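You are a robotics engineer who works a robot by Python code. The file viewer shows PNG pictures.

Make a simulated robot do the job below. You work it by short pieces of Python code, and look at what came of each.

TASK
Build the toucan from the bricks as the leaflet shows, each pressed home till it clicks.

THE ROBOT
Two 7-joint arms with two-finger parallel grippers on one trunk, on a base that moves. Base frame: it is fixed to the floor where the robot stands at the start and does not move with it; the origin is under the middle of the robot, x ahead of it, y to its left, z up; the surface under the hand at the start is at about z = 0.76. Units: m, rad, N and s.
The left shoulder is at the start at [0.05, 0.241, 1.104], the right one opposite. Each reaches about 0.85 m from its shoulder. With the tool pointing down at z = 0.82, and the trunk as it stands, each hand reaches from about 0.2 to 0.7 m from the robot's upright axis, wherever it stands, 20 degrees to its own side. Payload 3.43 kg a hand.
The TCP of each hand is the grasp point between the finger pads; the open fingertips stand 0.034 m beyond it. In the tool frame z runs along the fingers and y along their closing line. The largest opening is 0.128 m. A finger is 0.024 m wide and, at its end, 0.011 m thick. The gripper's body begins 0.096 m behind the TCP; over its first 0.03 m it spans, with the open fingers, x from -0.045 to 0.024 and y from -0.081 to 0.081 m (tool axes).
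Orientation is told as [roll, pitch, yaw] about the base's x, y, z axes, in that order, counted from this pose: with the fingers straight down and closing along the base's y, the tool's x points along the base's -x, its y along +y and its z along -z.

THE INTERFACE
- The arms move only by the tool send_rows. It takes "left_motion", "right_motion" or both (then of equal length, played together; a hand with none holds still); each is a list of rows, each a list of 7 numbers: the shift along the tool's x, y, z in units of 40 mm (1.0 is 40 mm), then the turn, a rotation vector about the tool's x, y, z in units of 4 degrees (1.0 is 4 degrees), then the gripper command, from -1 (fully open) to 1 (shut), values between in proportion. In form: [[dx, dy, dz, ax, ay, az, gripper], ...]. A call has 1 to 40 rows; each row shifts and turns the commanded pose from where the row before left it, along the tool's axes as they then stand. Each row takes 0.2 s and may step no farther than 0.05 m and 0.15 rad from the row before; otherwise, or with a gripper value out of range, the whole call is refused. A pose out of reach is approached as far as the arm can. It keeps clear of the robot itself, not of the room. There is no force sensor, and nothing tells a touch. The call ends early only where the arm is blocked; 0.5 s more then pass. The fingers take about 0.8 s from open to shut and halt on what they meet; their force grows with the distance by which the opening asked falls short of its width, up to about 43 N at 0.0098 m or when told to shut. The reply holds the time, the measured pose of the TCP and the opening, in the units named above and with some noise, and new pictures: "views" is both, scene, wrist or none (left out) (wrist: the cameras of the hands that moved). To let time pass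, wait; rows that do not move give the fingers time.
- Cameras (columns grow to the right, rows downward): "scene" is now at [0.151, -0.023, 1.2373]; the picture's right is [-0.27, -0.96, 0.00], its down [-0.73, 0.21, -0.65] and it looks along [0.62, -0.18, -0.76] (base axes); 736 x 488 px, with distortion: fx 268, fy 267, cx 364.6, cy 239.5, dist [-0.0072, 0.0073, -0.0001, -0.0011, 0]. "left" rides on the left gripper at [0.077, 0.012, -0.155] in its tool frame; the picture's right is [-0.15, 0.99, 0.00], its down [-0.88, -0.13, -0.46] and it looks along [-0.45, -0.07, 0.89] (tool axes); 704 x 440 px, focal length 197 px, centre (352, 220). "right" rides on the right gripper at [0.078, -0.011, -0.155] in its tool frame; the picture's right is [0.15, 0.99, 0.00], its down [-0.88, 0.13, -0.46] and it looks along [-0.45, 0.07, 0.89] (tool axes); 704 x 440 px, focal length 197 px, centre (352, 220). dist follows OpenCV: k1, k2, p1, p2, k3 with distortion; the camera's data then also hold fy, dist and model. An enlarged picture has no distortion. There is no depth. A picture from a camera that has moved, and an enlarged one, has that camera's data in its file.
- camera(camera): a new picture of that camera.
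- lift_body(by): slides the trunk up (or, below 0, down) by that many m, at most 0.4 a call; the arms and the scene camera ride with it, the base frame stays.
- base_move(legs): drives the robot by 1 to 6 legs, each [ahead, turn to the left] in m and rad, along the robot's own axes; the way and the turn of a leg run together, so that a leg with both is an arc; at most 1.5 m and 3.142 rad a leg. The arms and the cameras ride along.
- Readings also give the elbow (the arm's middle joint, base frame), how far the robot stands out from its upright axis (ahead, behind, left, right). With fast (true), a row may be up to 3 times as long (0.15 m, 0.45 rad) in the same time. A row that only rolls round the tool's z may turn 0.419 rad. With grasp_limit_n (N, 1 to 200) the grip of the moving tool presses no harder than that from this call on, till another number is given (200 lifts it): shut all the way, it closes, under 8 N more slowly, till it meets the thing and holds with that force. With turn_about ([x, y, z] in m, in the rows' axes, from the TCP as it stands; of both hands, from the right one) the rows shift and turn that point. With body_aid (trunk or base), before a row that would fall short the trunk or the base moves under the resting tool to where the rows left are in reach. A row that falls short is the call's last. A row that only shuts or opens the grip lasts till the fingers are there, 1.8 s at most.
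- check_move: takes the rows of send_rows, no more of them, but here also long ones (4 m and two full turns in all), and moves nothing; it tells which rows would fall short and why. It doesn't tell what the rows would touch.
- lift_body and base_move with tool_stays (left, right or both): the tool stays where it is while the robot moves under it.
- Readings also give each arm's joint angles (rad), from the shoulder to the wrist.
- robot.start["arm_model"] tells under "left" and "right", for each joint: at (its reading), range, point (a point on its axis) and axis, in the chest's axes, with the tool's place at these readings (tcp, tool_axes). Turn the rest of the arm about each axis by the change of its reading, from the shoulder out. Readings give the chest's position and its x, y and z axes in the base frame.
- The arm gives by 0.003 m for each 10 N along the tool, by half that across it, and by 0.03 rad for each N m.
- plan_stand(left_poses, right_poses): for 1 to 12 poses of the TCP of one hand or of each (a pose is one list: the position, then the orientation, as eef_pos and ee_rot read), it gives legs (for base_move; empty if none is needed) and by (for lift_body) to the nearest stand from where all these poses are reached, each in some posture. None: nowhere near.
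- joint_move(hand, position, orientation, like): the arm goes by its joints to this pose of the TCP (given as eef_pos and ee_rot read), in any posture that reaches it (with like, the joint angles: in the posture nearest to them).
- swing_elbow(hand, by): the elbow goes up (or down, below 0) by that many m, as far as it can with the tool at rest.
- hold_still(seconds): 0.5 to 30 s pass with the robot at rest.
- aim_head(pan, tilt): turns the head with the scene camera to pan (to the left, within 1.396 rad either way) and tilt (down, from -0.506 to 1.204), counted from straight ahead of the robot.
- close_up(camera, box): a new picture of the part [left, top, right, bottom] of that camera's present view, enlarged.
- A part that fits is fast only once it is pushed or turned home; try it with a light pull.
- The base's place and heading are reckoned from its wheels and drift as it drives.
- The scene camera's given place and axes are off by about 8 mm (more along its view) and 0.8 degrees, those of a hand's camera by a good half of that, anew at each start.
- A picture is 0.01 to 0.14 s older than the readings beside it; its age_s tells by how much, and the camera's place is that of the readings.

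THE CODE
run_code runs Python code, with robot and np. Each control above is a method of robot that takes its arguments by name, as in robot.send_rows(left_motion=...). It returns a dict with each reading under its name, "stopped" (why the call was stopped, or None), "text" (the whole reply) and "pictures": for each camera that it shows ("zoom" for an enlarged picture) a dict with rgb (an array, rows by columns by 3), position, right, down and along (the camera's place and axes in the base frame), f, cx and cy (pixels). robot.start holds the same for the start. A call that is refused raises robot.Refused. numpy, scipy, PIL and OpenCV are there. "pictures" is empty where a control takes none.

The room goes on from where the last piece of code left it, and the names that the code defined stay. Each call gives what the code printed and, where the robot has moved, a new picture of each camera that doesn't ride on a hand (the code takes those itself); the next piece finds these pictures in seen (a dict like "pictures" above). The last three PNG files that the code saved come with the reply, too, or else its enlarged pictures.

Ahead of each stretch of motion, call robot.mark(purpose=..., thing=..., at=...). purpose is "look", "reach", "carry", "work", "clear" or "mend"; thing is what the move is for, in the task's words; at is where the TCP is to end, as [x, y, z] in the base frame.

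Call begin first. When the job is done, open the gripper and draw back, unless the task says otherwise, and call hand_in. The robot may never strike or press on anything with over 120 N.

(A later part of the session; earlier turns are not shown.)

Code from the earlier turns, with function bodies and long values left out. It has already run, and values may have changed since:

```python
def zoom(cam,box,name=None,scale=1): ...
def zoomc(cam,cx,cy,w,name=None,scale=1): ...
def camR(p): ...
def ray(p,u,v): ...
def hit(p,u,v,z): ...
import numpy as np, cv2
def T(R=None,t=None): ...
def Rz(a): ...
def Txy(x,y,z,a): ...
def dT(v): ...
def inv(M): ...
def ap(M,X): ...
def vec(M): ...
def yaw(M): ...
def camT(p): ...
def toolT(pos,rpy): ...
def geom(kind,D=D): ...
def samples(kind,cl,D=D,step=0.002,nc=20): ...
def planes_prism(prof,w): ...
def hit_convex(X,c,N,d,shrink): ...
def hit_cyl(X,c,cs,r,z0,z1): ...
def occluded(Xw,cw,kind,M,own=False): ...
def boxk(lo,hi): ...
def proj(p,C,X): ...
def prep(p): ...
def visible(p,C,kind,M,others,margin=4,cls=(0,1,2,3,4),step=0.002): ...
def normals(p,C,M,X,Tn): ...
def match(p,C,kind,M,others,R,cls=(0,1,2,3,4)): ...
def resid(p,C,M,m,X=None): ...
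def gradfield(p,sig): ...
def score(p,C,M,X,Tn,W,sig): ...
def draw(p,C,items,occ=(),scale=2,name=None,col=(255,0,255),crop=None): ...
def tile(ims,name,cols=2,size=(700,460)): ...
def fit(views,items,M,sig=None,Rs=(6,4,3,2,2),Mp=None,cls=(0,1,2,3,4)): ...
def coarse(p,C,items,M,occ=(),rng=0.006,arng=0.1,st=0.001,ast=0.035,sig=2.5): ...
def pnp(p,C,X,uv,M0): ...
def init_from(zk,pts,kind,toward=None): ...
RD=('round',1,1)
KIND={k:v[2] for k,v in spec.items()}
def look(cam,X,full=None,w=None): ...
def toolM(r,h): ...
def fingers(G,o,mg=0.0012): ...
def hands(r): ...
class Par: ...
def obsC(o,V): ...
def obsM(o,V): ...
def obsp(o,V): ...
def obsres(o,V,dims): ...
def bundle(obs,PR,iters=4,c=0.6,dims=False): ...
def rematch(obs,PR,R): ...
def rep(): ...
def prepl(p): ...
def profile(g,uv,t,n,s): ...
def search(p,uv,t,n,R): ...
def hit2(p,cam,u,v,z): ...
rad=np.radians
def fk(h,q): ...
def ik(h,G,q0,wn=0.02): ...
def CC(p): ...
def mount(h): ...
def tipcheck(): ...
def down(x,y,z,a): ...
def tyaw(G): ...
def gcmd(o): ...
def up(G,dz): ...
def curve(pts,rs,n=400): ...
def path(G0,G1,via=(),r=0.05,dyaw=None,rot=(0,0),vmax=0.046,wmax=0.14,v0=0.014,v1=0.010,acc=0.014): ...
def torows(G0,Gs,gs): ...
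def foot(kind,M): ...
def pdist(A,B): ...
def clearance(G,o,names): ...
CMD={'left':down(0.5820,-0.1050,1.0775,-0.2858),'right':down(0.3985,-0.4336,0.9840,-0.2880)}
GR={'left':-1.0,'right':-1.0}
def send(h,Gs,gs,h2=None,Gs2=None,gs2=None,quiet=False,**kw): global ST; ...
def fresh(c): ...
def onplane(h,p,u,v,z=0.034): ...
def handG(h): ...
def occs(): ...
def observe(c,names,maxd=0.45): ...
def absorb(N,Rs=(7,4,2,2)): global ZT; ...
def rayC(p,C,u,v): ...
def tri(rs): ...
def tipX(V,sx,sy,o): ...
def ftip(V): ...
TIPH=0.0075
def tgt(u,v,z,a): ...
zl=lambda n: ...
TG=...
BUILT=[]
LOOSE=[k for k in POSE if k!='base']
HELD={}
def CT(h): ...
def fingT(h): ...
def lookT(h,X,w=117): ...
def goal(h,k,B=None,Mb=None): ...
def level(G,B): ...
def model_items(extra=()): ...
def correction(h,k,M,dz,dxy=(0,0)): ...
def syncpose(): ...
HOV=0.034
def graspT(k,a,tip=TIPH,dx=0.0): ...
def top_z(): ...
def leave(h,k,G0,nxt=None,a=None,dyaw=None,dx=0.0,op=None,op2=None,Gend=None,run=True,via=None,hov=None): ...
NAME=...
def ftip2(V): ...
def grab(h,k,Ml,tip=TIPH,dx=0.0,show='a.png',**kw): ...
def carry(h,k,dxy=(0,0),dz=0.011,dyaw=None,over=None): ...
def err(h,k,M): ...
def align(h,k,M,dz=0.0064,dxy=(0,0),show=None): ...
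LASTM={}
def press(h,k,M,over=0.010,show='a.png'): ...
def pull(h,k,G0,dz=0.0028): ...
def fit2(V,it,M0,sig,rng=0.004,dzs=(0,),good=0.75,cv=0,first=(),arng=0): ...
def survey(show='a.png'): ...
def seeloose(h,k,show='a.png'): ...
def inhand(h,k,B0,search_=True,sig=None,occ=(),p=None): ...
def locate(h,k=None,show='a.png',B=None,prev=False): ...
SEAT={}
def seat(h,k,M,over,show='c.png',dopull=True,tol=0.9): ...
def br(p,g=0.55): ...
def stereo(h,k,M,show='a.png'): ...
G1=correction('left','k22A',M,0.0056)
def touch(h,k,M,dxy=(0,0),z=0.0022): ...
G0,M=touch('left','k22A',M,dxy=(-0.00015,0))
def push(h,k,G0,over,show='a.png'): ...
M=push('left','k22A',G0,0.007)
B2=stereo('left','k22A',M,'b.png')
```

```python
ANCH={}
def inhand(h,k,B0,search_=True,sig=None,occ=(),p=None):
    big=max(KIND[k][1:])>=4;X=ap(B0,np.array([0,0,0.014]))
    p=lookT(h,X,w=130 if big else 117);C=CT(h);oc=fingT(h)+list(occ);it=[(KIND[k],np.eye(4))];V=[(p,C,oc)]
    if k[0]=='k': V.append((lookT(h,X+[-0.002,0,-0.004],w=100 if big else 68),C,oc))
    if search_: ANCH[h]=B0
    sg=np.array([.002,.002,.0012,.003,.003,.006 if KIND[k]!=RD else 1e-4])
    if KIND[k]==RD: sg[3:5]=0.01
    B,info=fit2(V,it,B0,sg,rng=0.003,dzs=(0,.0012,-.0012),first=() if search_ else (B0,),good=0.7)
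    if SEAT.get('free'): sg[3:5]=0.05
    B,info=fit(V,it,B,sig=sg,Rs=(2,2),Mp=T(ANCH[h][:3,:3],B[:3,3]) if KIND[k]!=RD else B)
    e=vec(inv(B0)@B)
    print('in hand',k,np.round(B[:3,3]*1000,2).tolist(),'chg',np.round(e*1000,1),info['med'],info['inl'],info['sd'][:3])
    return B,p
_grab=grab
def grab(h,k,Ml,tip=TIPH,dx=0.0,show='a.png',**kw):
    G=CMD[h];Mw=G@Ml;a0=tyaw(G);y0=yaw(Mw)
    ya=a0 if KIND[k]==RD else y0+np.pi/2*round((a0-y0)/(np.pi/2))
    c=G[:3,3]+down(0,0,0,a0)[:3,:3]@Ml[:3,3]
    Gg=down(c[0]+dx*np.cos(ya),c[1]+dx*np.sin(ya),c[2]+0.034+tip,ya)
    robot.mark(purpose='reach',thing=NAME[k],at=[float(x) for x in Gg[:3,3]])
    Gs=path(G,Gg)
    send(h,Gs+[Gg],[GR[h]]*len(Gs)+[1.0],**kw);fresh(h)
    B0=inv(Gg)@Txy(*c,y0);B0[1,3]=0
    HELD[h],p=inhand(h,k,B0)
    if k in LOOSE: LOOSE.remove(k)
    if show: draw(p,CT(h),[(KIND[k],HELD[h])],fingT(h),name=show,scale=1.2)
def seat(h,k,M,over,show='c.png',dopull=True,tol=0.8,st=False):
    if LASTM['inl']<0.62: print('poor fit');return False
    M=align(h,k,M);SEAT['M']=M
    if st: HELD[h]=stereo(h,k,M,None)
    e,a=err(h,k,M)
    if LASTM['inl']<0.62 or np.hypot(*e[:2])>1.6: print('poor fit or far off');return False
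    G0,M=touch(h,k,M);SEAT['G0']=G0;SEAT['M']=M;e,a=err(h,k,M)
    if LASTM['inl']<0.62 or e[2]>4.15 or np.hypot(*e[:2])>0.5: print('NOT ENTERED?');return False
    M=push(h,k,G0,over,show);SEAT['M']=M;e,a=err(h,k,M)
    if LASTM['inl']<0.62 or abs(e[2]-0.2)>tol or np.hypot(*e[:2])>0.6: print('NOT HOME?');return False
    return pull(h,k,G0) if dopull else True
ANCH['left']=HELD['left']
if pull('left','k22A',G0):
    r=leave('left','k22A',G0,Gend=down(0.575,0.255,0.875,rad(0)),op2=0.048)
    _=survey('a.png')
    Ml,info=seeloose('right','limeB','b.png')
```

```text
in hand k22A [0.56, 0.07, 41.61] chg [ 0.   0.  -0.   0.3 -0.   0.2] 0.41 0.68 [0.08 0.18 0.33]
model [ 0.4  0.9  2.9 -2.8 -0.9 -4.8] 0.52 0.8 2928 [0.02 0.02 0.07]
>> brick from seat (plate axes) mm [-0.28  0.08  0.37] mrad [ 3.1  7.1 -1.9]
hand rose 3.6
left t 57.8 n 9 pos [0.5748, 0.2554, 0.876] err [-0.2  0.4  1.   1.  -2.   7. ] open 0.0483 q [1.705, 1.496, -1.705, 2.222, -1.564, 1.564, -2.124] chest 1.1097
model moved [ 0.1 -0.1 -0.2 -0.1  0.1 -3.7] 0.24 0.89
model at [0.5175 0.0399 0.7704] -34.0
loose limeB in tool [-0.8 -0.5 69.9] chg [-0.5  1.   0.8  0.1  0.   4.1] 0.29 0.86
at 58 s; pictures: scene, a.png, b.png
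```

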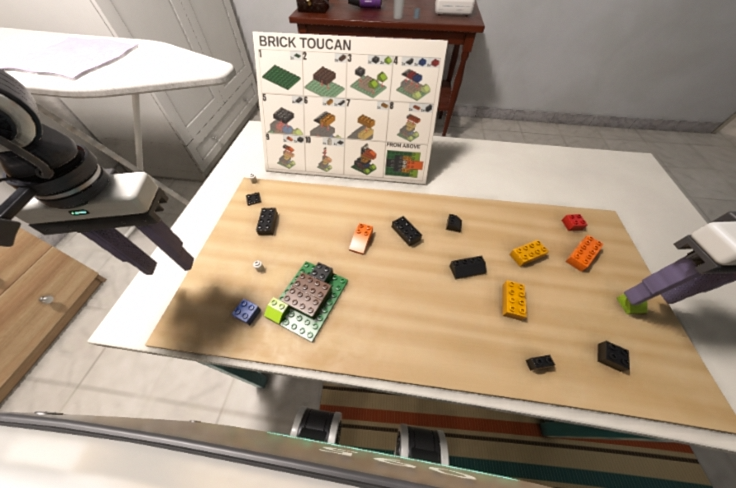

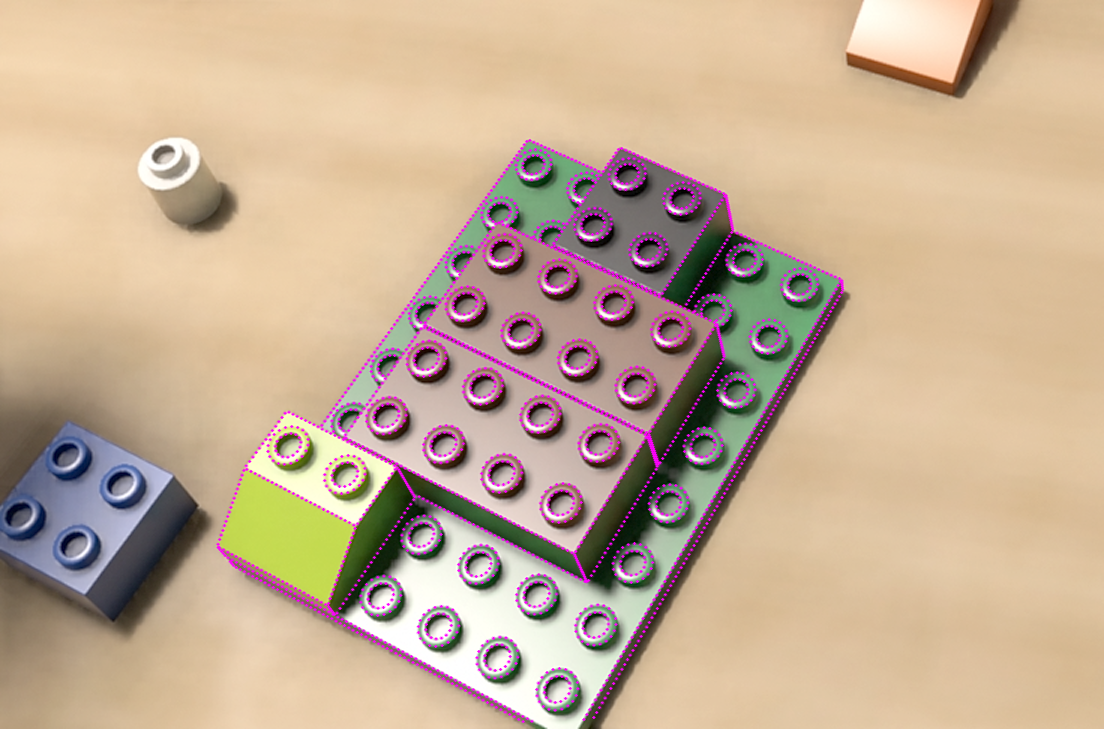

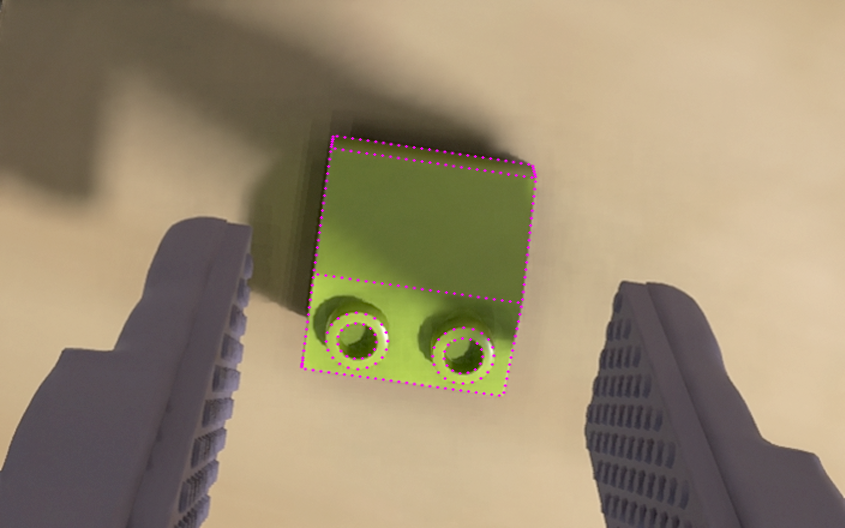

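```python
grab('right','limeB',Ml,show=None)
carry('right','limeB',dxy=(-0.004,0))
M=locate('right','limeB',show='a.png')
if seat('right','limeB',M,0.008):
    r=leave('right','limeB',SEAT['G0'],'ksl2',-114)
    _=survey(None)
    Ml,info=seeloose('right','ksl2','b.png')
```

```text
right t 59.5 n 3 pos [0.4228, -0.5341, 0.8113] err [-1.9  0.8  1.1 -4.2 -1.6  1.8] open 0.0301 q [1.501, 1.367, -1.691, 1.791, -1.63, 1.389, -2.908] chest 1.1097
in hand limeB [-1.22, -0.08, 40.65] chg [-1.2  0.1  0.8  0.  -0.1  0.2] 0.28 0.78 [0.24 0.1  0.48]
right t 63.3 n 17 pos [0.4556, 0.0434, 0.8277] err [ 0.1  0.2 -1.   1.7 -1.1 -1.3] open 0.0301 q [1.501, -0.188, -1.67, 1.693, -1.651, 1.494, -0.946] chest 1.1106
in hand limeB [-1.11, -0.11, 40.35] chg [ 0.1  0.   0.3 -0.   0.2 -0.1] 0.28 0.87 [0.23 0.1  0.46]
model [ 0.2 -1.  -1.3 -0.9  0.4 -2.7] 0.26 0.93 1917 [0.07 0.04 0.1 ]
>> brick from seat (plate axes) mm [-5.   -0.06 11.12] mrad [ 1.3 -0.1 -1.3]
right t 63.9 n 1 pos [0.4586, 0.0409, 0.8239] err [-1.1  0.5 -0.   1.7 -1.1 -2.6] open 0.0301 q [1.508, -0.18, -1.663, 1.686, -1.644, 1.497, -0.962] chest 1.1039
in hand limeB [-1.1, -0.11, 40.33] chg [ 0.  -0.   0.   0.  -0.  -0.1] 0.29 0.85 [0.23 0.09 0.46]
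model [ 1.2  1.7 -1.5  0.2  0.1  0.7] 0.28 0.91 1978 [0.06 0.04 0.09]
>> brick from seat (plate axes) mm [-0.03  0.32  7.61] mrad [ 2.6 -1.  -2.7]
right t 64.7 n 3 pos [0.4592, 0.0404, 0.8199] err [-0.4  0.3  1.2 -0.3 -2.2 -4.3] open 0.0301 q [1.501, -0.178, -1.67, 1.686, -1.651, 1.492, -0.963] chest 1.1041
in hand limeB [-1.13, -0.1, 40.38] chg [-0.  -0.  -0.1  0.  -0.   0.3] 0.31 0.85 [0.23 0.1  0.46]
model [ 0.4  0.2 -0.1 -0.5 -0.   4.3] 0.27 0.93 1981 [0.06 0.03 0.09]
>> brick from seat (plate axes) mm [-0.27 -0.13  3.94] mrad [ 1.6 -1.4 -3.5]
right t 65.5 n 3 pos [0.4593, 0.0408, 0.8167] err [-0.3  0.7  8.2 -1.7 -2.5 -4.3] open 0.0301 q [1.496, -0.182, -1.677, 1.679, -1.655, 1.489, -0.967] chest 1.1041
in hand limeB [-1.1, -0.12, 40.32] chg [ 0.   0.   0.1 -0.   0.1 -0.4] 0.38 0.89 [0.23 0.1  0.48]
model [ 1.3  0.  -0.8 -0.7 -0.1  3.8] 0.27 0.93 1841 [0.07 0.04 0.09]
>> brick from seat (plate axes) mm [-0.29 -0.12  0.69] mrad [-0.4 -2.7 -3.5]
in hand limeB [-1.14, -0.1, 40.38] chg [-0.  -0.  -0.1  0.1  0.   0.4] 0.34 0.86 [0.24 0.1  0.47]
model [ 1.2  0.1  2.4 -0.2  1.1  1.9] 0.26 0.92 1820 [0.07 0.04 0.09]
>> brick from seat (plate axes) mm [-0.28 -0.14  0.7 ] mrad [-0.1 -2.6 -2.7]
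hand rose 1.9
right t 70.4 n 14 pos [0.6467, -0.2818, 0.8388] err [ 0.  -1.6  0.2 -1.8  0.8  2.6] open 0.0483 q [1.527, 0.401, -1.599, 1.262, -1.597, 1.52, -0.574] chest 1.1042
model moved [ 1.3 -0.3 -0.2 -0.1  0.2  1.7] 0.23 0.9
model at [0.5184 0.0388 0.7704] -33.91
loose ksl2 in tool [ 1.6 -0.9 68.7] chg [-1.   0.6  0.5 -0.  -0.1  0. ] 0.15 0.96
at 70 s; pictures: scene, a.png, c.png, b.png
```

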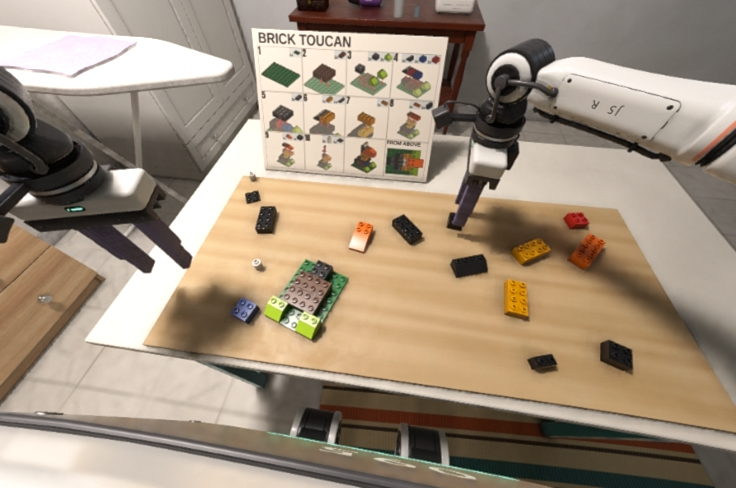

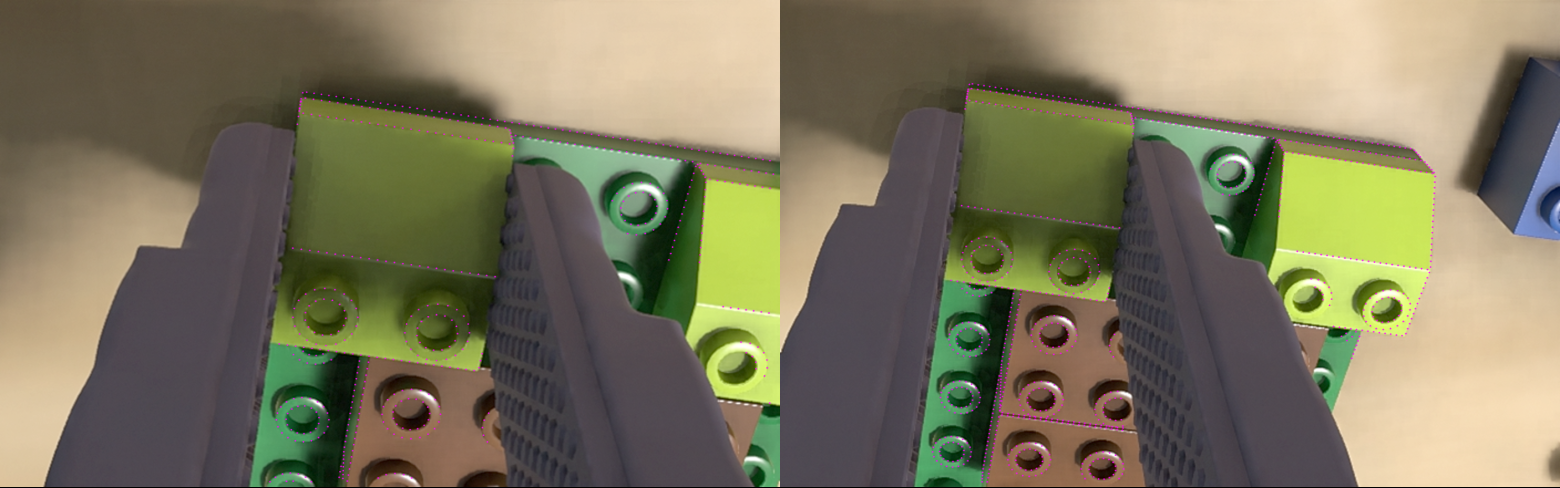

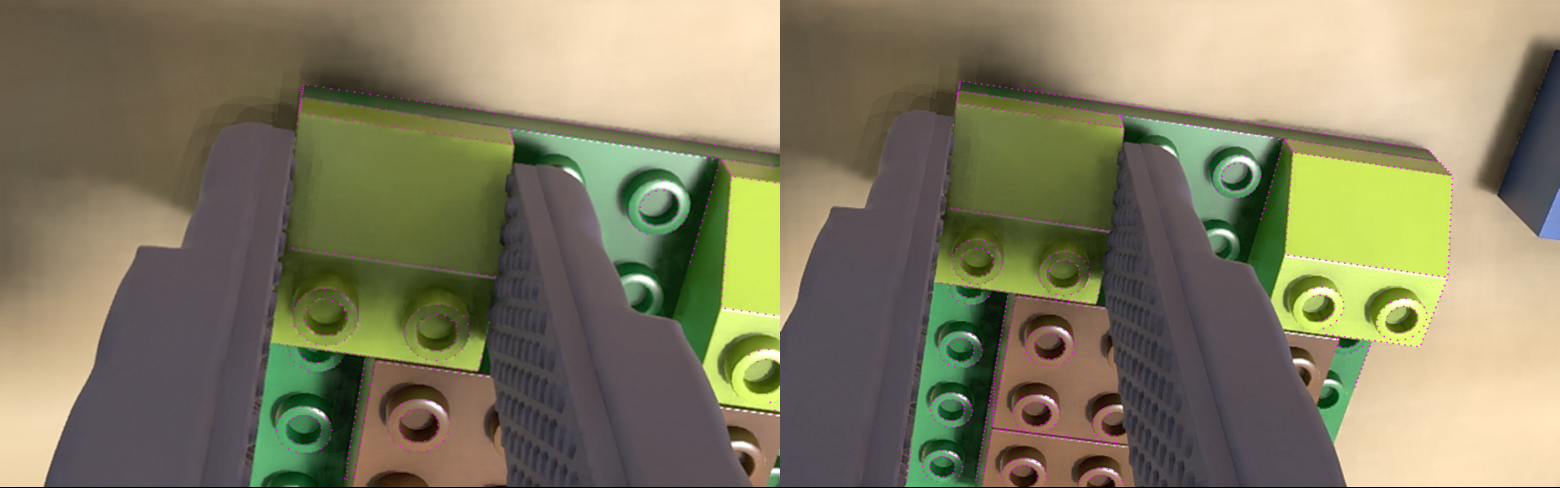

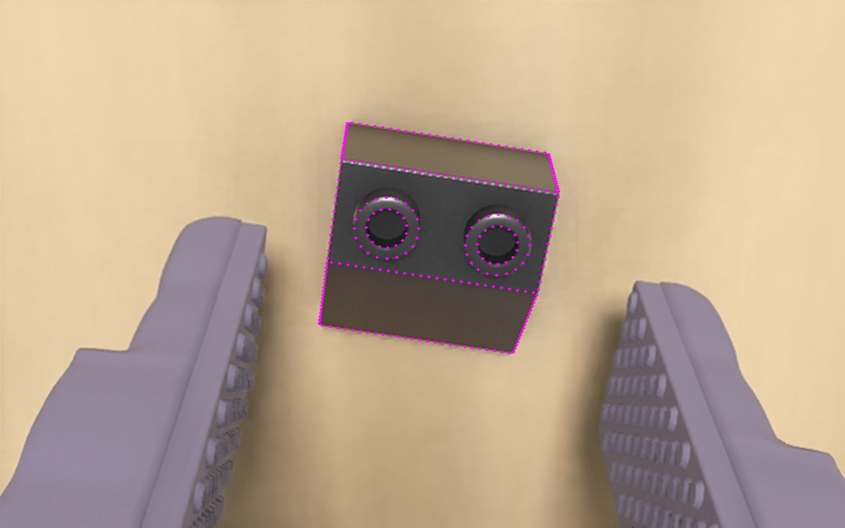

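```python
def verify(names,show=None):
    p,C,M=survey(None);oc=occs();it=model_items();out={};ims=[]
    for k in names:
        o2=oc+[(kk,M@L) for (kk,L),n in zip(it,['base']+BUILT) if n!=k]
        pz=look('scene',ap(M@TG[k],np.array([0,0,.01])),w=122)
        try:
            B,info=fit([(p,C,o2),(pz,C,o2)],[(KIND[k],np.eye(4))],M@TG[k],sig=[2e-5,2e-5,.003,1e-4,1e-4,1e-4],Rs=(5,3,2,2))
            out[k]=(round(vec(inv(M@TG[k])@B)[2]*1000,2),info['inl'])
        except Exception as e: out[k]=None
    print('heights',out)
    if show: draw(p,C,[(kk,M@L) for kk,L in it],oc,name=show,scale=1.5)
verify(BUILT)
grab('right','ksl2',Ml,show='a.png',dx=-0.001)
carry('right','ksl2')
M=locate('right','ksl2',show='b.png')
B2=stereo('right','ksl2',M,'c.png')
```

```text
model moved [ 0.   0.  -0.2 -0.1  0.2 -0. ] 0.22 0.9
model at [0.5184 0.0389 0.7704] -33.91
heights {'brownA': (np.float64(0.06), 0.91), 'brownB': (np.float64(0.02), 0.86), 'limeA': (np.float64(0.01), 0.94), 'k22A': (np.float64(0.13), 0.88), 'limeB': (np.float64(0.02), 0.92)}
right t 72.1 n 3 pos [0.6462, -0.2774, 0.8109] err [-0.7  0.1 -0.5 -4.5 -0.2 -1.5] open 0.0303 q [1.484, 0.391, -1.616, 1.251, -1.625, 1.473, -0.562] chest 1.1042
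in hand ksl2 [-1.56, -0.07, 41.39] chg [ 0.6 -0.1  0.1 -0.8  1.5  3. ] 0.46 0.72 [0.16 0.08 0.33]
right t 75.3 n 14 pos [0.5581, 0.0122, 0.8489] err [ 1.1 -0.8  0.3 -0.9 -3.  -0.3] open 0.0303 q [1.539, -0.157, -1.6, 1.382, -1.602, 1.539, -1.293] chest 1.1042
in hand ksl2 [-1.41, -0.09, 41.02] chg [-0.2 -0.   0.4  0.3  0.6 -0.4] 0.57 0.69 [0.18 0.09 0.36]
model [-1.   0.4 -0.2  1.8  0.2 -0.6] 0.51 0.8 3172 [0.02 0.02 0.07]
>> brick from seat (plate axes) mm [ 0.67 -0.44 11.95] mrad [ 1.4 -3.1 -1.3]
scene model [-0.1 -0.2 -0.  -0.2  1.5  0.2] 0.28 0.88
stereo in hand [-1.21, -0.24, 40.7] 0.39 0.79 [0.14 0.12 0.27 5.22 2.86 3.78] 
>> from seat [ 0.46 -0.59 12.26] [-2.9  1.1 -1.4]
at 75 s; pictures: scene, a.png, b.png, c.png
```

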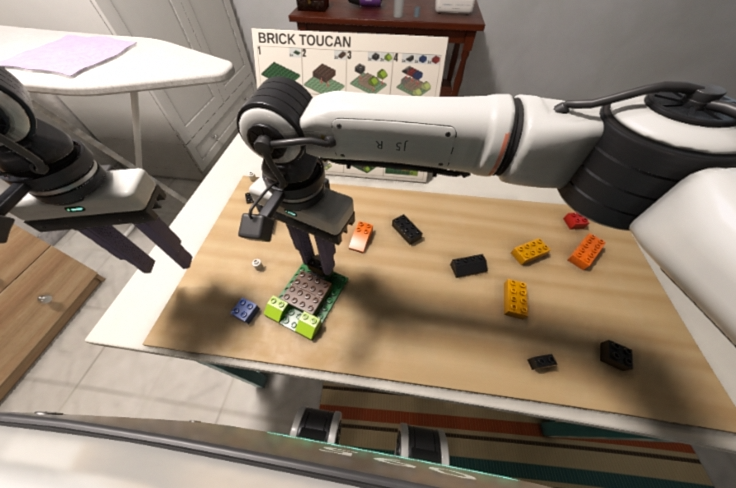

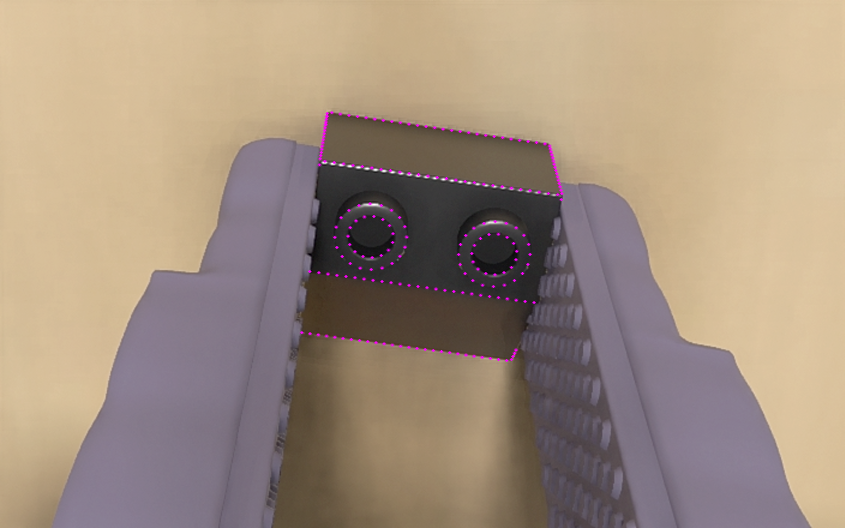

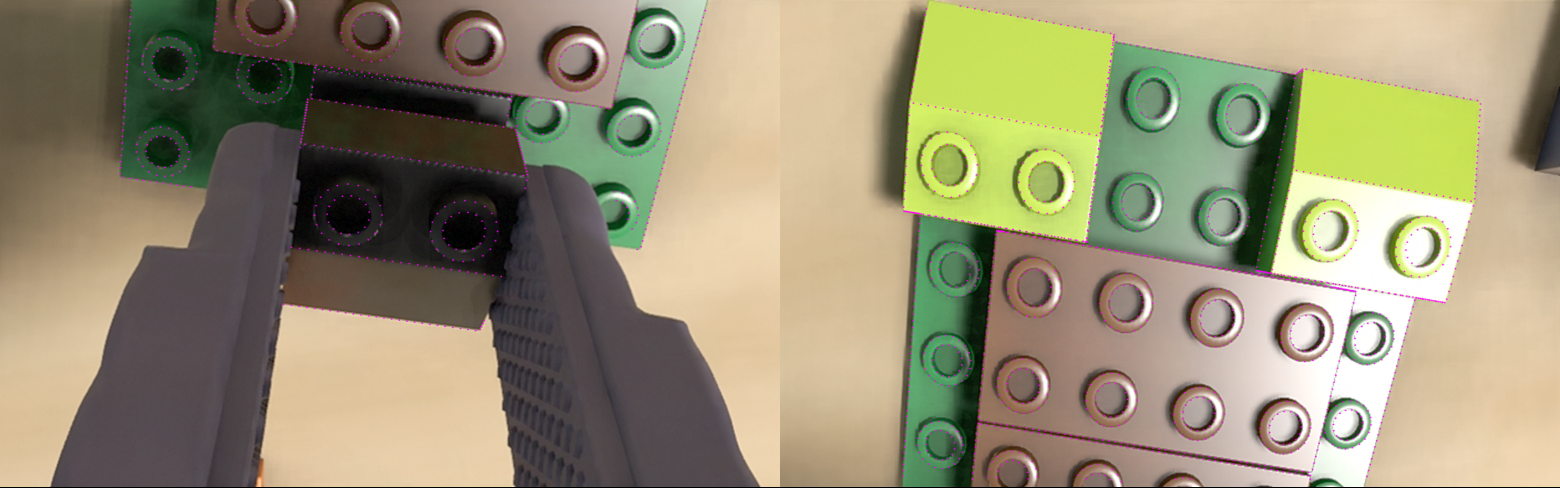

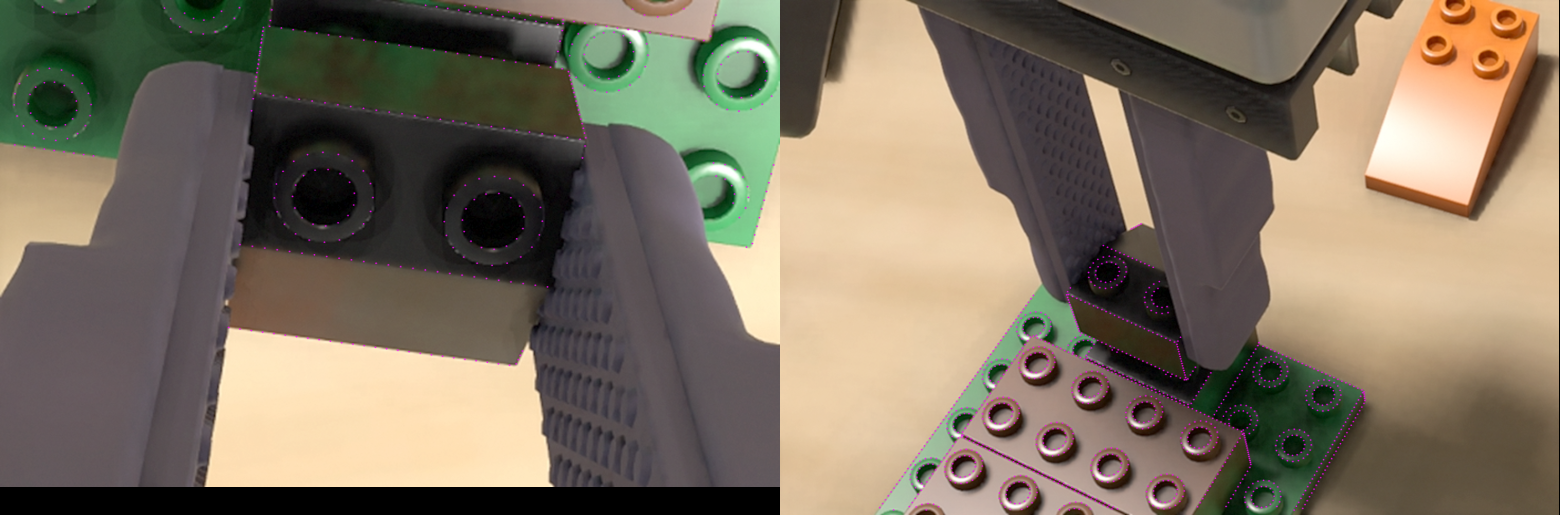

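```python
print(clearance(graspT('red',-94),0.042,['or25','yelA']))
if seat('right','ksl2',M,0.008,st=True):
    r=leave('right','ksl2',SEAT['G0'],'red',-94,op2=0.042)
    verify(['ksl2'],'a.png')
    Ml,info=seeloose('right','red','b.png')
```

```text
{'or25': 3.9}
right t 75.8 n 1 pos [0.5573, 0.0142, 0.8436] err [ 0.6  0.4  0.6 -0.9 -3.  -1.5] open 0.0303 q [1.531, -0.161, -1.607, 1.379, -1.607, 1.532, -1.292] chest 1.1042
in hand ksl2 [-1.52, -0.07, 41.25] chg [ 0.1  0.  -0.2  0.1 -0.1  0.5] 0.51 0.7 [0.18 0.08 0.36]
model [-0.4  0.1 -1.3  1.   1.1  0.5] 0.51 0.78 3058 [0.03 0.02 0.07]
>> brick from seat (plate axes) mm [-0.78  0.96  7.2 ] mrad [ 2.  -1.4 -1. ]
scene model [-0.1 -0.2 -0.1 -0.3  1.3  0.1] 0.3 0.87
stereo in hand [-1.23, -0.22, 40.75] 0.43 0.78 [0.14 0.11 0.27 5.1  2.87 3.8 ] 
>> from seat [-1.08  0.81  7.7 ] [-2.   2.3 -1.1]
right t 76.6 n 3 pos [0.5567, 0.0131, 0.8394] err [-0.4  0.6  1.7 -0.8 -3.  -2.6] open 0.0303 q [1.525, -0.157, -1.614, 1.381, -1.613, 1.525, -1.293] chest 1.1043
in hand ksl2 [-1.43, -0.11, 41.06] chg [ 0.2  0.1 -0.3  3.8 -3.4  0.2] 0.48 0.71 [0.18 0.08 0.36]
model [-0.4 -0.3  0.3 -0.4  0.8 -0.1] 0.51 0.78 3050 [0.02 0.02 0.07]
>> brick from seat (plate axes) mm [ 0.07 -0.08  3.33] mrad [ 0.4 -2.2 -0.9]
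right t 77.3 n 3 pos [0.5578, 0.0125, 0.8368] err [ 0.7  0.   9.3 -0.3 -5.8 -2.6] open 0.0303 q [1.518, -0.159, -1.62, 1.375, -1.618, 1.52, -1.295] chest 1.1041
in hand ksl2 [-1.52, -0.08, 41.22] chg [ 0.1  0.  -0.2  0.4 -0.4 -0.2] 0.54 0.71 [0.19 0.09 0.38]
model [ 1.1  0.8 -0.8  1.   1.   0.7] 0.52 0.78 2926 [0.02 0.02 0.07]
>> brick from seat (plate axes) mm [ 0.17 -0.06 -0.14] mrad [ 3.1 -4.  -1.8]
in hand ksl2 [-1.5, -0.07, 41.19] chg [-0.   0.   0.  -0.1  0.   0. ] 0.49 0.7 [0.19 0.09 0.37]
model [-1.  -0.6  0.6  0.   1.1  0.8] 0.52 0.78 2956 [0.03 0.02 0.07]
>> brick from seat (plate axes) mm [ 0.15 -0.05 -0.03] mrad [ 2.5 -4.3 -1.7]
hand rose 1.8
right t 82.6 n 16 pos [0.6118, -0.5413, 0.8357] err [-0.5 -0.7 -2.9  2.1  1.9  5.5] open 0.0423 q [1.499, 0.723, -1.539, 0.927, -1.602, 1.527, -1.583] chest 1.104
model moved [ 0.  -0.9 -0.3 -0.2  0.3  1.1] 0.23 0.89
model at [0.518  0.0381 0.7703] -33.84
heights {'ksl2': (np.float64(0.14), 0.87)}
loose red in tool [ 1.4  0.8 66.7] chg [ 0.2 -0.3  0.3  0.2  0.4 -0.9] 0.29 0.94
at 83 s; pictures: scene, c.png, a.png, b.png
```

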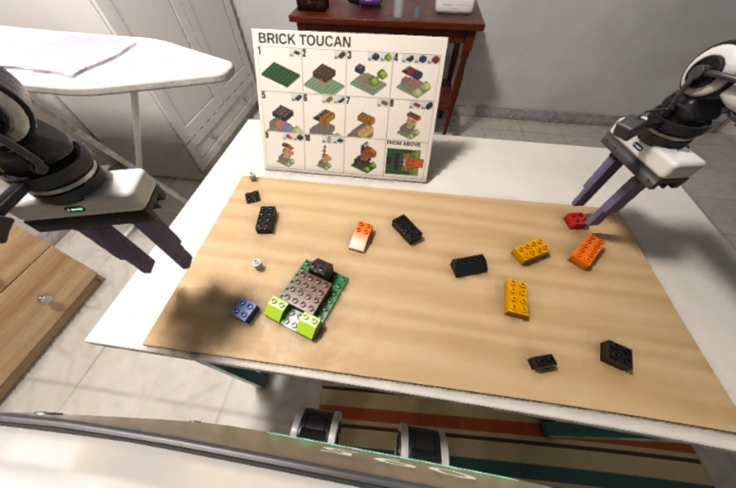

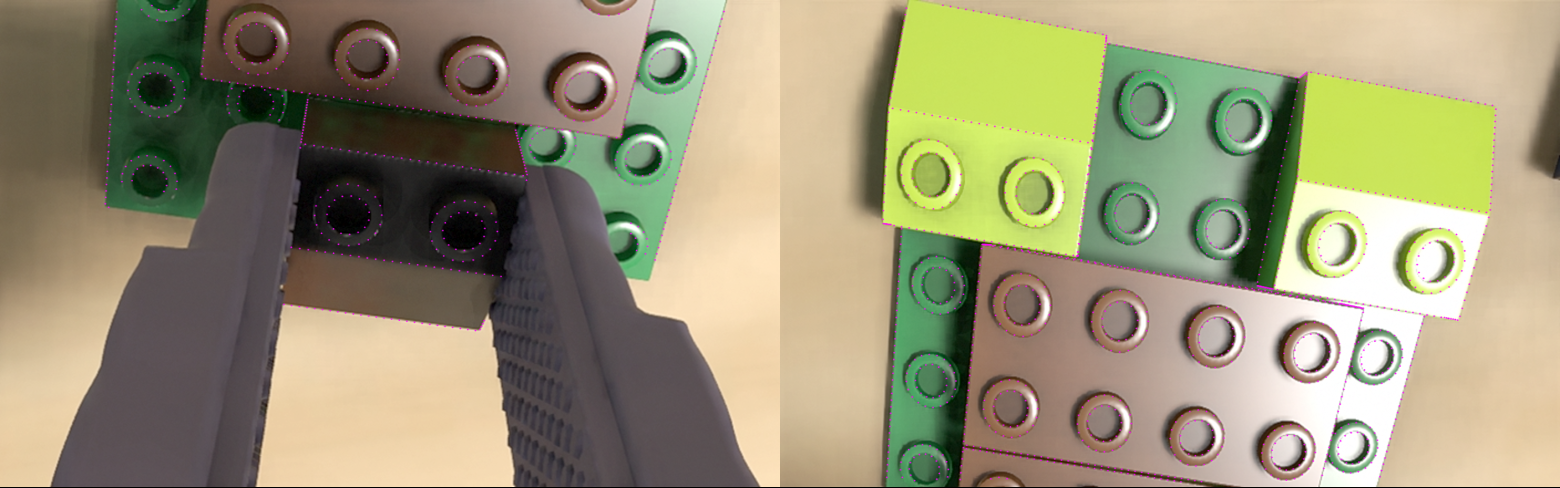

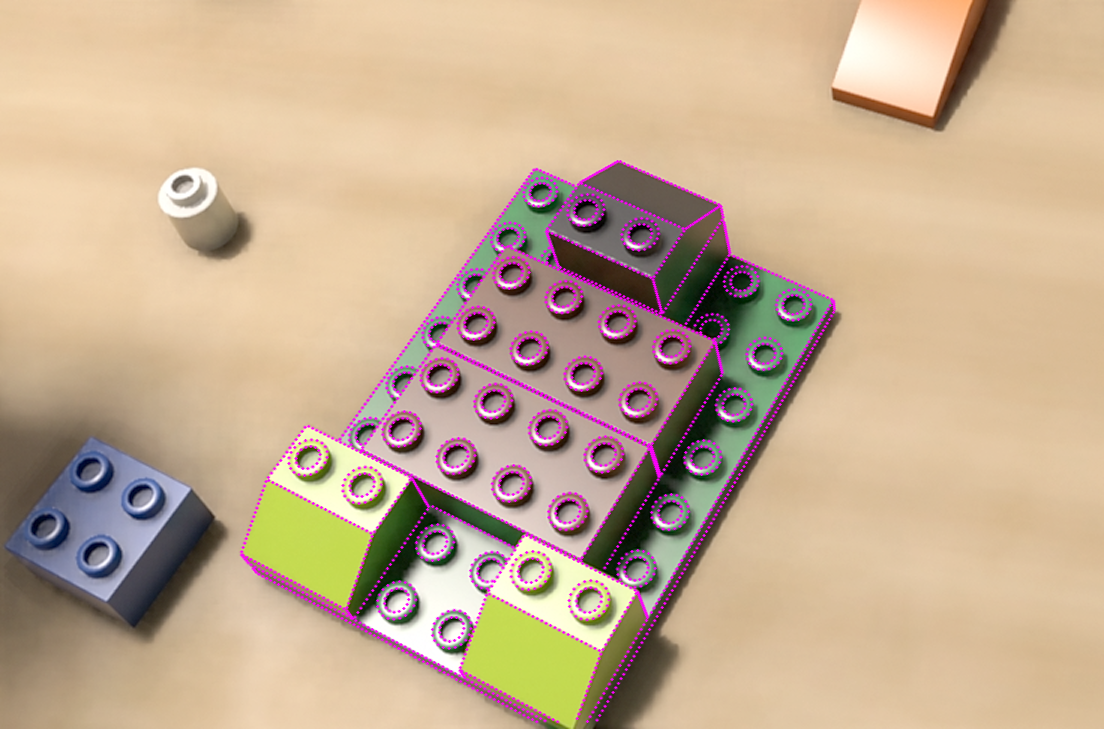

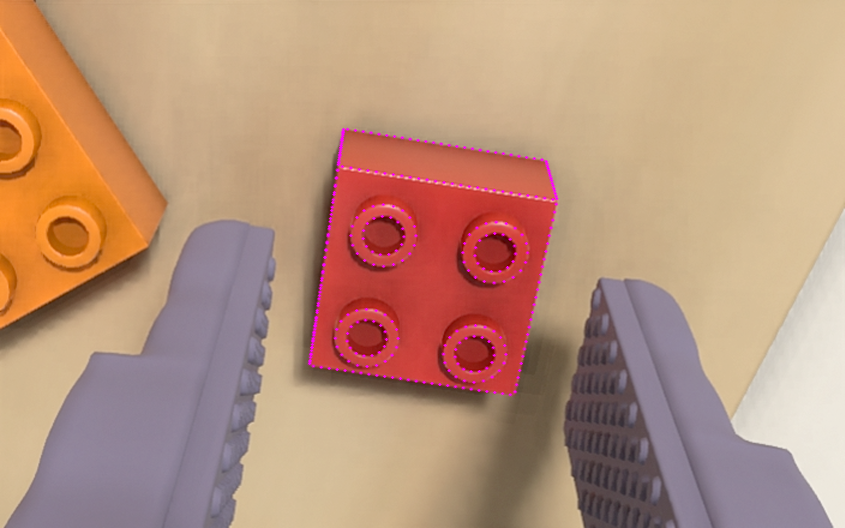

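```python
grab('right','red',Ml,show=None)
carry('right','red',dxy=(-0.004,0))
M=locate('right','red',show=None)
if seat('right','red',M,0.008):
    r=leave('right','red',SEAT['G0'],'k24B',-64.5)
    verify(['red'],'a.png')
```

```text
right t 84.2 n 3 pos [0.6123, -0.5384, 0.813] err [-0.8  0.9 -0.4  0.1  1.  -0.3] open 0.0301 q [1.457, 0.714, -1.545, 0.92, -1.609, 1.484, -1.573] chest 1.104
in hand red [-1.04, -0.1, 43.3] chg [-1.   0.1 -1.8  0.2  0.7  2.1] 0.3 0.92 [0.18 0.08 0.38]
right t 88.0 n 17 pos [0.5265, 0.0311, 0.8503] err [-0.6 -1.  -0.2  3.  -4.5 -3.2] open 0.0301 q [1.543, -0.183, -1.604, 1.461, -1.599, 1.538, -1.187] chest 1.1056
in hand red [-0.95, -0.14, 43.03] chg [ 0.1  0.   0.3  0.1 -0.6 -0.2] 0.41 0.77 [0.2  0.09 0.41]
model [-0.3  0.3 -1.2 -0.1  0.5 -0.2] 0.45 0.81 2951 [0.04 0.03 0.08]
>> brick from seat (plate axes) mm [-3.27  0.11 12.25] mrad [ 2.8 -2.5 -4. ]
right t 88.6 n 1 pos [0.5305, 0.0312, 0.8439] err [ 0.7  1.  -0.8  2.2 -3.9  1.8] open 0.0301 q [1.534, -0.18, -1.614, 1.454, -1.606, 1.529, -1.206] chest 1.1056
in hand red [-0.91, -0.12, 42.97] chg [ 0.  -0.   0.1 -0.2 -0.  -0.3] 0.4 0.78 [0.2  0.09 0.41]
model [ 0.6 -0.2 -0.5 -0.8  0.2 -0.7] 0.45 0.8 2933 [0.03 0.03 0.08]
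>> brick from seat (plate axes) mm [-0.24 -0.2   6.22] mrad [ 2.2 -1.8  4.9]
right t 89.5 n 3 pos [0.5311, 0.0297, 0.8423] err [ 1.  -0.5  1.5  0.3 -1.4 -2.3] open 0.0301 q [1.531, -0.183, -1.618, 1.449, -1.609, 1.525, -1.197] chest 1.1056
in hand red [-0.91, -0.13, 42.98] chg [-0.   0.  -0.   0.1  0.2  0. ] 0.41 0.79 [0.2  0.09 0.41]
model [ 1.3  0.4 -0.7 -0.7 -1.4  0. ] 0.47 0.81 2868 [0.04 0.03 0.08]
>> brick from seat (plate axes) mm [-0.34 -0.14  3.92] mrad [ 1.8 -2.3 -3.6]
right t 90.2 n 3 pos [0.5292, 0.0304, 0.8382] err [-0.9  0.2  7.6  0.8 -4.2 -2.3] open 0.0301 q [1.524, -0.183, -1.625, 1.447, -1.614, 1.518, -1.199] chest 1.1053
in hand red [-0.81, -0.15, 42.8] chg [ 0.1  0.   0.2  0.  -0.2 -0.3] 0.49 0.78 [0.22 0.09 0.44]
model [ 0.2  0.2  0.7 -0.4 -0.1 -1.9] 0.46 0.82 2817 [0.03 0.03 0.07]
>> brick from seat (plate axes) mm [-0.4  -0.11  0.66] mrad [ 2.6 -3.6 -3.3]
in hand red [-0.81, -0.15, 42.81] chg [ 0.  -0.  -0.  -0.  -0.1  0.1] 0.44 0.81 [0.21 0.09 0.43]
model [ 1.2  0.9  2.1  0.6  1.3 -1.3] 0.44 0.82 2836 [0.03 0.03 0.07]
>> brick from seat (plate axes) mm [-0.38 -0.1   0.6 ] mrad [ 2.3 -3.4 -2.9]
hand rose 3.0
right t 93.9 n 8 pos [0.6407, -0.1699, 0.8383] err [ 0.   0.4 -0.3 -1.3  2.7  4.3] open 0.0801 q [1.525, 0.188, -1.604, 1.271, -1.6, 1.522, -1.223] chest 1.1053
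model moved [ 0.2 -0.  -0.3 -0.1  0.1 -1.6] 0.24 0.88
model at [0.5181 0.038  0.7703] -33.93
heights {'red': (np.float64(-0.02), 0.89)}
at 94 s; pictures: scene, c.png, a.png
```

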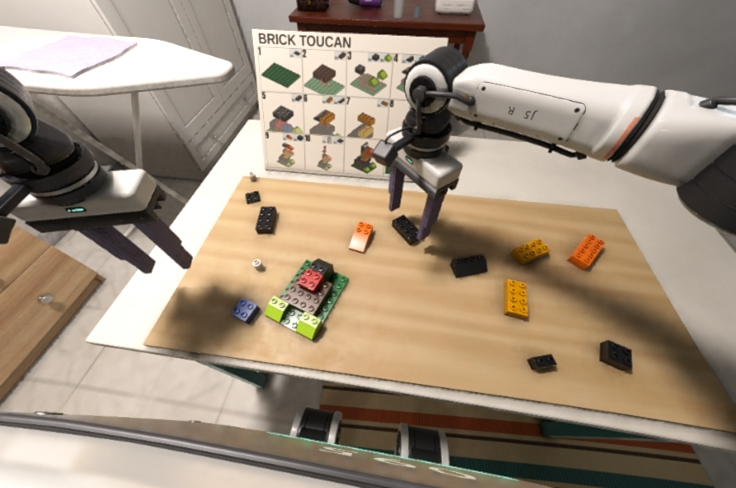

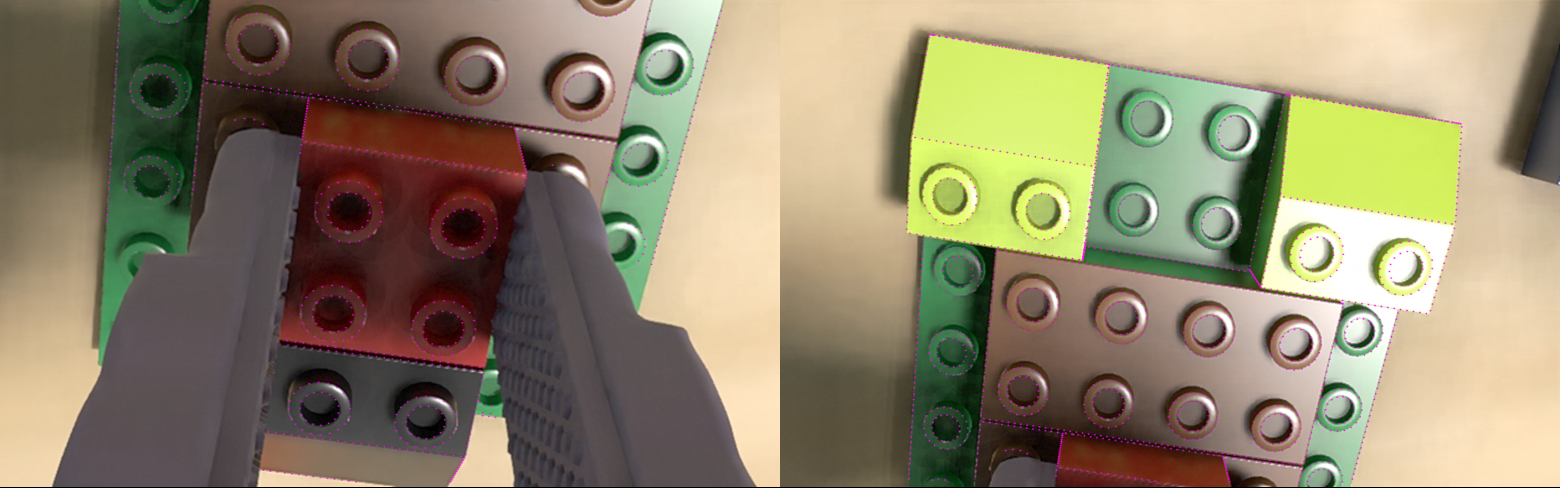

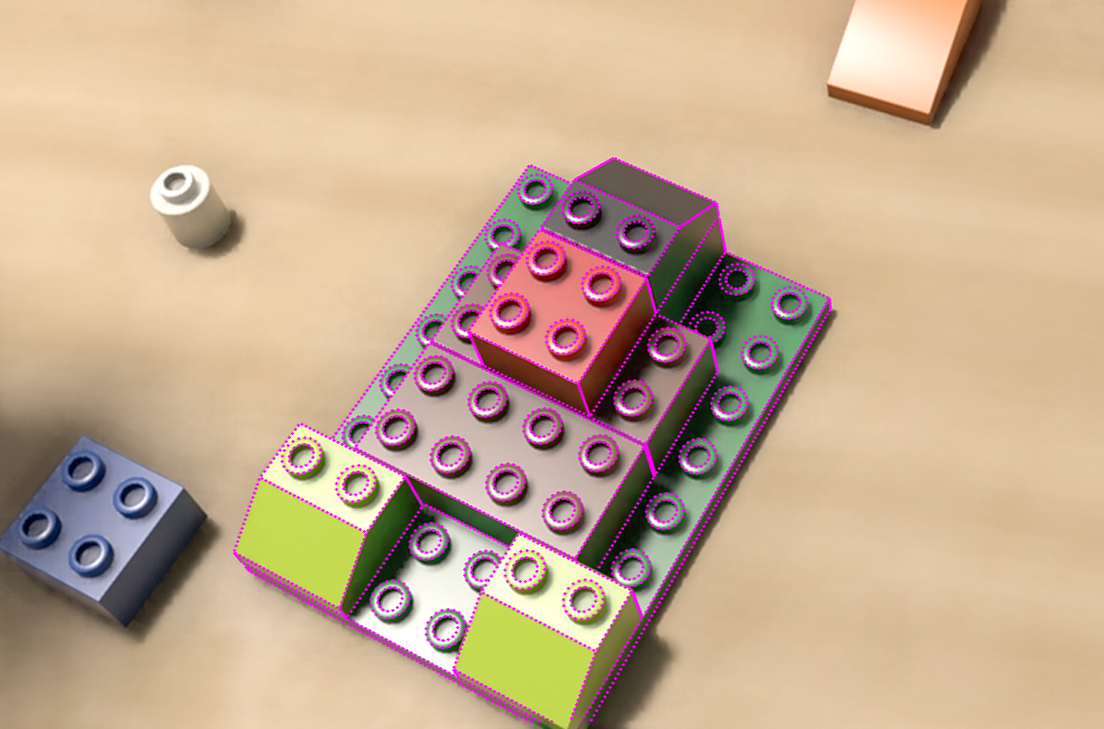

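```python
Gh=graspT('blue',56.5,HOV);print(clearance(Gh,0.048,['base','eye2']))
robot.mark(purpose='reach',thing=NAME['blue'],at=[float(x) for x in Gh[:3,3]])
send('left',path(CMD['left'],Gh,via=[Gh[:3,3]+[0,0,0.03]],r=0.04,rot=(0,0.01)),gcmd(0.048))
Ml,info=seeloose('left','blue','b.png')
```

```text
{'base': 21.7}
left t 96.1 n 9 pos [0.5043, 0.1465, 0.8375] err [ 1.   0.3 -1.1  0.6 -2.8  5.3] open 0.0483 q [1.614, 1.168, -1.751, 2.44, -1.67, 1.468, -0.586] chest 1.1031
loose blue in tool [ 0.3  1.5 68.4] chg [ 0.3  0.1 -1.3  0.  -0.2  0.2] 0.57 0.91
at 96 s; pictures: scene, b.png
```

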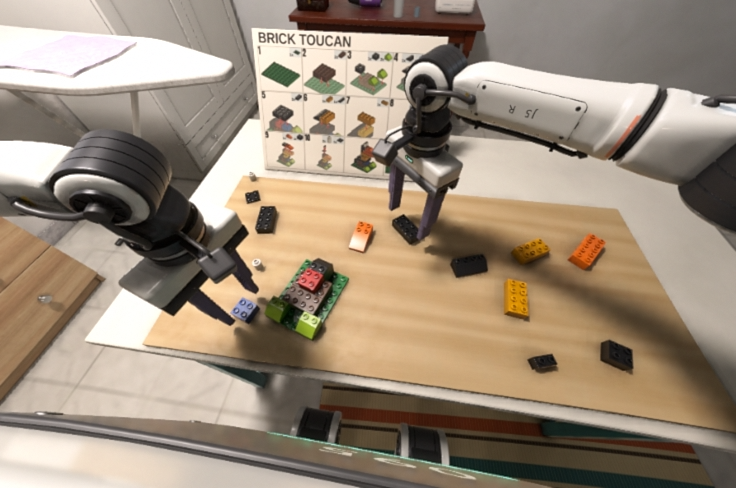

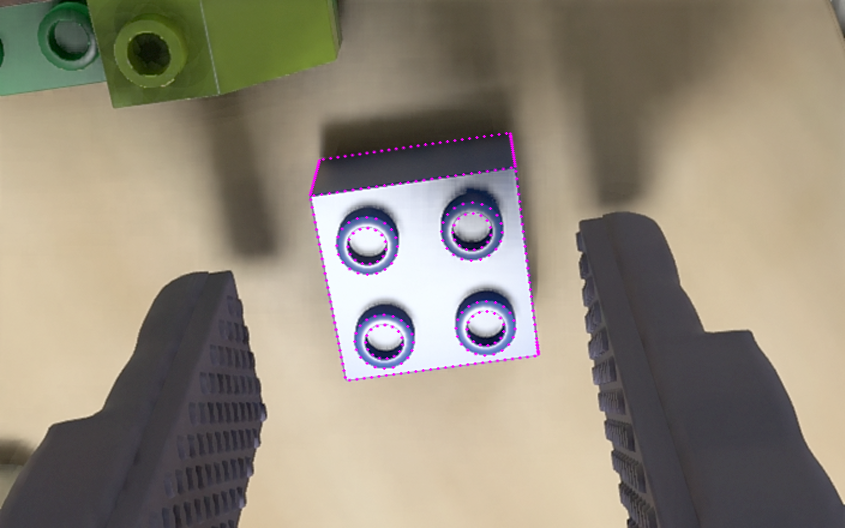

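```python
grab('left','blue',Ml,show=None)
carry('left','blue',dxy=(-0.004,0))
M=locate('left','blue',show=None)
if seat('left','blue',M,0.008,st=True):
    r=leave('left','blue',SEAT['G0'],'k24A',84)
    verify(['blue'],'a.png')
    Ml,info=seeloose('left','k24A','b.png')
```

```text
left t 97.7 n 3 pos [0.5052, 0.148, 0.8112] err [ 3.3  1.2 -0.5  0.8 -0.6  1.3] open 0.0305 q [1.548, 1.164, -1.789, 2.428, -1.759, 1.422, -0.595] chest 1.103
in hand blue [1.05, 0.1, 42.23] chg [ 1.1 -0.1 -0.7 -0.4 -0.3 -5.5] 0.58 0.69 [0.23 0.1  0.5 ]
left t 100.9 n 14 pos [0.5017, 0.0479, 0.8485] err [-0.6 -0.6 -0.9  0.  -3.6  2.8] open 0.0302 q [1.616, 0.766, -1.684, 2.295, -1.606, 1.491, -1.911] chest 1.1023
in hand blue [1.18, 0.14, 42.0] chg [ 0.1 -0.   0.2 -0.1  0.2 -1. ] 0.55 0.68 [0.22 0.1  0.49]
model [ 0.5 -0.6  0.7  0.9 -0.2 -2.1] 0.44 0.84 2367 [0.05 0.04 0.1 ]
>> brick from seat (plate axes) mm [-3.44 -0.16 11.52] mrad [ 4.2 -3.8  3.8]
left t 101.5 n 1 pos [0.5057, 0.0479, 0.8443] err [ 0.5  1.2 -0.   0.  -3.6  6.6] open 0.0302 q [1.607, 0.763, -1.691, 2.281, -1.616, 1.484, -1.92] chest 1.1023
in hand blue [1.28, 0.19, 41.75] chg [ 0.1 -0.   0.2 -0.  -0.1  0.5] 0.59 0.68 [0.22 0.1  0.49]
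model [-0.5 -0.2 -0.5  0.1 -0.1 -0.8] 0.46 0.83 2426 [0.05 0.04 0.1 ]
>> brick from seat (plate axes) mm [-0.25  0.39  7.73] mrad [ 2.5 -4.   4.5]
scene model [-0.1 -0.1 -0.1 -0.5  2.2  0.5] 0.32 0.84
stereo in hand [1.09, 0.06, 42.29] 0.49 0.79 [0.1  0.13 0.18 5.79 4.   3.38] 
>> from seat [-0.05  0.27  7.19] [ 2.9 -1.4 -3.8]
left t 102.4 n 3 pos [0.5043, 0.0465, 0.8401] err [-0.8  0.1  0.6  1.4 -6.9  5.8] open 0.0302 q [1.599, 0.763, -1.696, 2.283, -1.63, 1.478, -1.916] chest 1.1024
in hand blue [1.09, 0.1, 42.18] chg [ 0.  -0.   0.1  0.6  2.6  8.8] 0.6 0.7 [0.22 0.09 0.48]
model [-0.6 -1.3 -0.8  0.5  0.1 -1.2] 0.48 0.83 2370 [0.05 0.04 0.09]
>> brick from seat (plate axes) mm [-0.1   0.12  3.34] mrad [ 2.4 -5.2  7.5]
left t 103.3 n 3 pos [0.5057, 0.0466, 0.8382] err [ 0.6  0.2  8.9 -0.3 -5.8  3.8] open 0.0302 q [1.588, 0.764, -1.7, 2.279, -1.642, 1.473, -1.922] chest 1.1016
in hand blue [1.2, 0.15, 41.94] chg [ 0.1 -0.   0.2  0.2 -0.1  0.7] 0.54 0.75 [0.22 0.09 0.48]
model [-1.9 -0.1 -0.5  1.2  0.1 -3.9] 0.46 0.84 2296 [0.05 0.04 0.09]
>> brick from seat (plate axes) mm [-0.18  0.17  0.47] mrad [ 1.2 -4.8  7.1]
in hand blue [1.07, 0.1, 42.17] chg [-0.1  0.1 -0.2  0.   0.1  0.5] 0.52 0.75 [0.22 0.09 0.48]
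model [-0.4  1.9  0.9  4.   1.5 -1.4] 0.47 0.85 2305 [0.05 0.04 0.09]
>> brick from seat (plate axes) mm [-0.05  0.13  0.2 ] mrad [ 0.7 -4.4  7.4]
hand rose 2.6
left t 108.9 n 17 pos [0.7094, 0.1255, 0.8371] err [ 0.6 -0.4 -1.5  1.6 -4.2  4.7] open 0.0807 q [1.602, 0.873, -1.707, 1.625, -1.56, 1.457, -0.639] chest 1.1039
model moved [-0.   0.5 -0.3 -0.1  0.1 -0.9] 0.23 0.88
model at [0.5183 0.0384 0.7703] -33.98
heights {'blue': (np.float64(-0.0), 0.89)}
loose k24A in tool [ 0.2 -0.  67.7] chg [ 0.2  0.5 -1.1  1.1  0.2 -0.4] 0.56 0.78
at 109 s; pictures: scene, c.png, a.png, b.png
```

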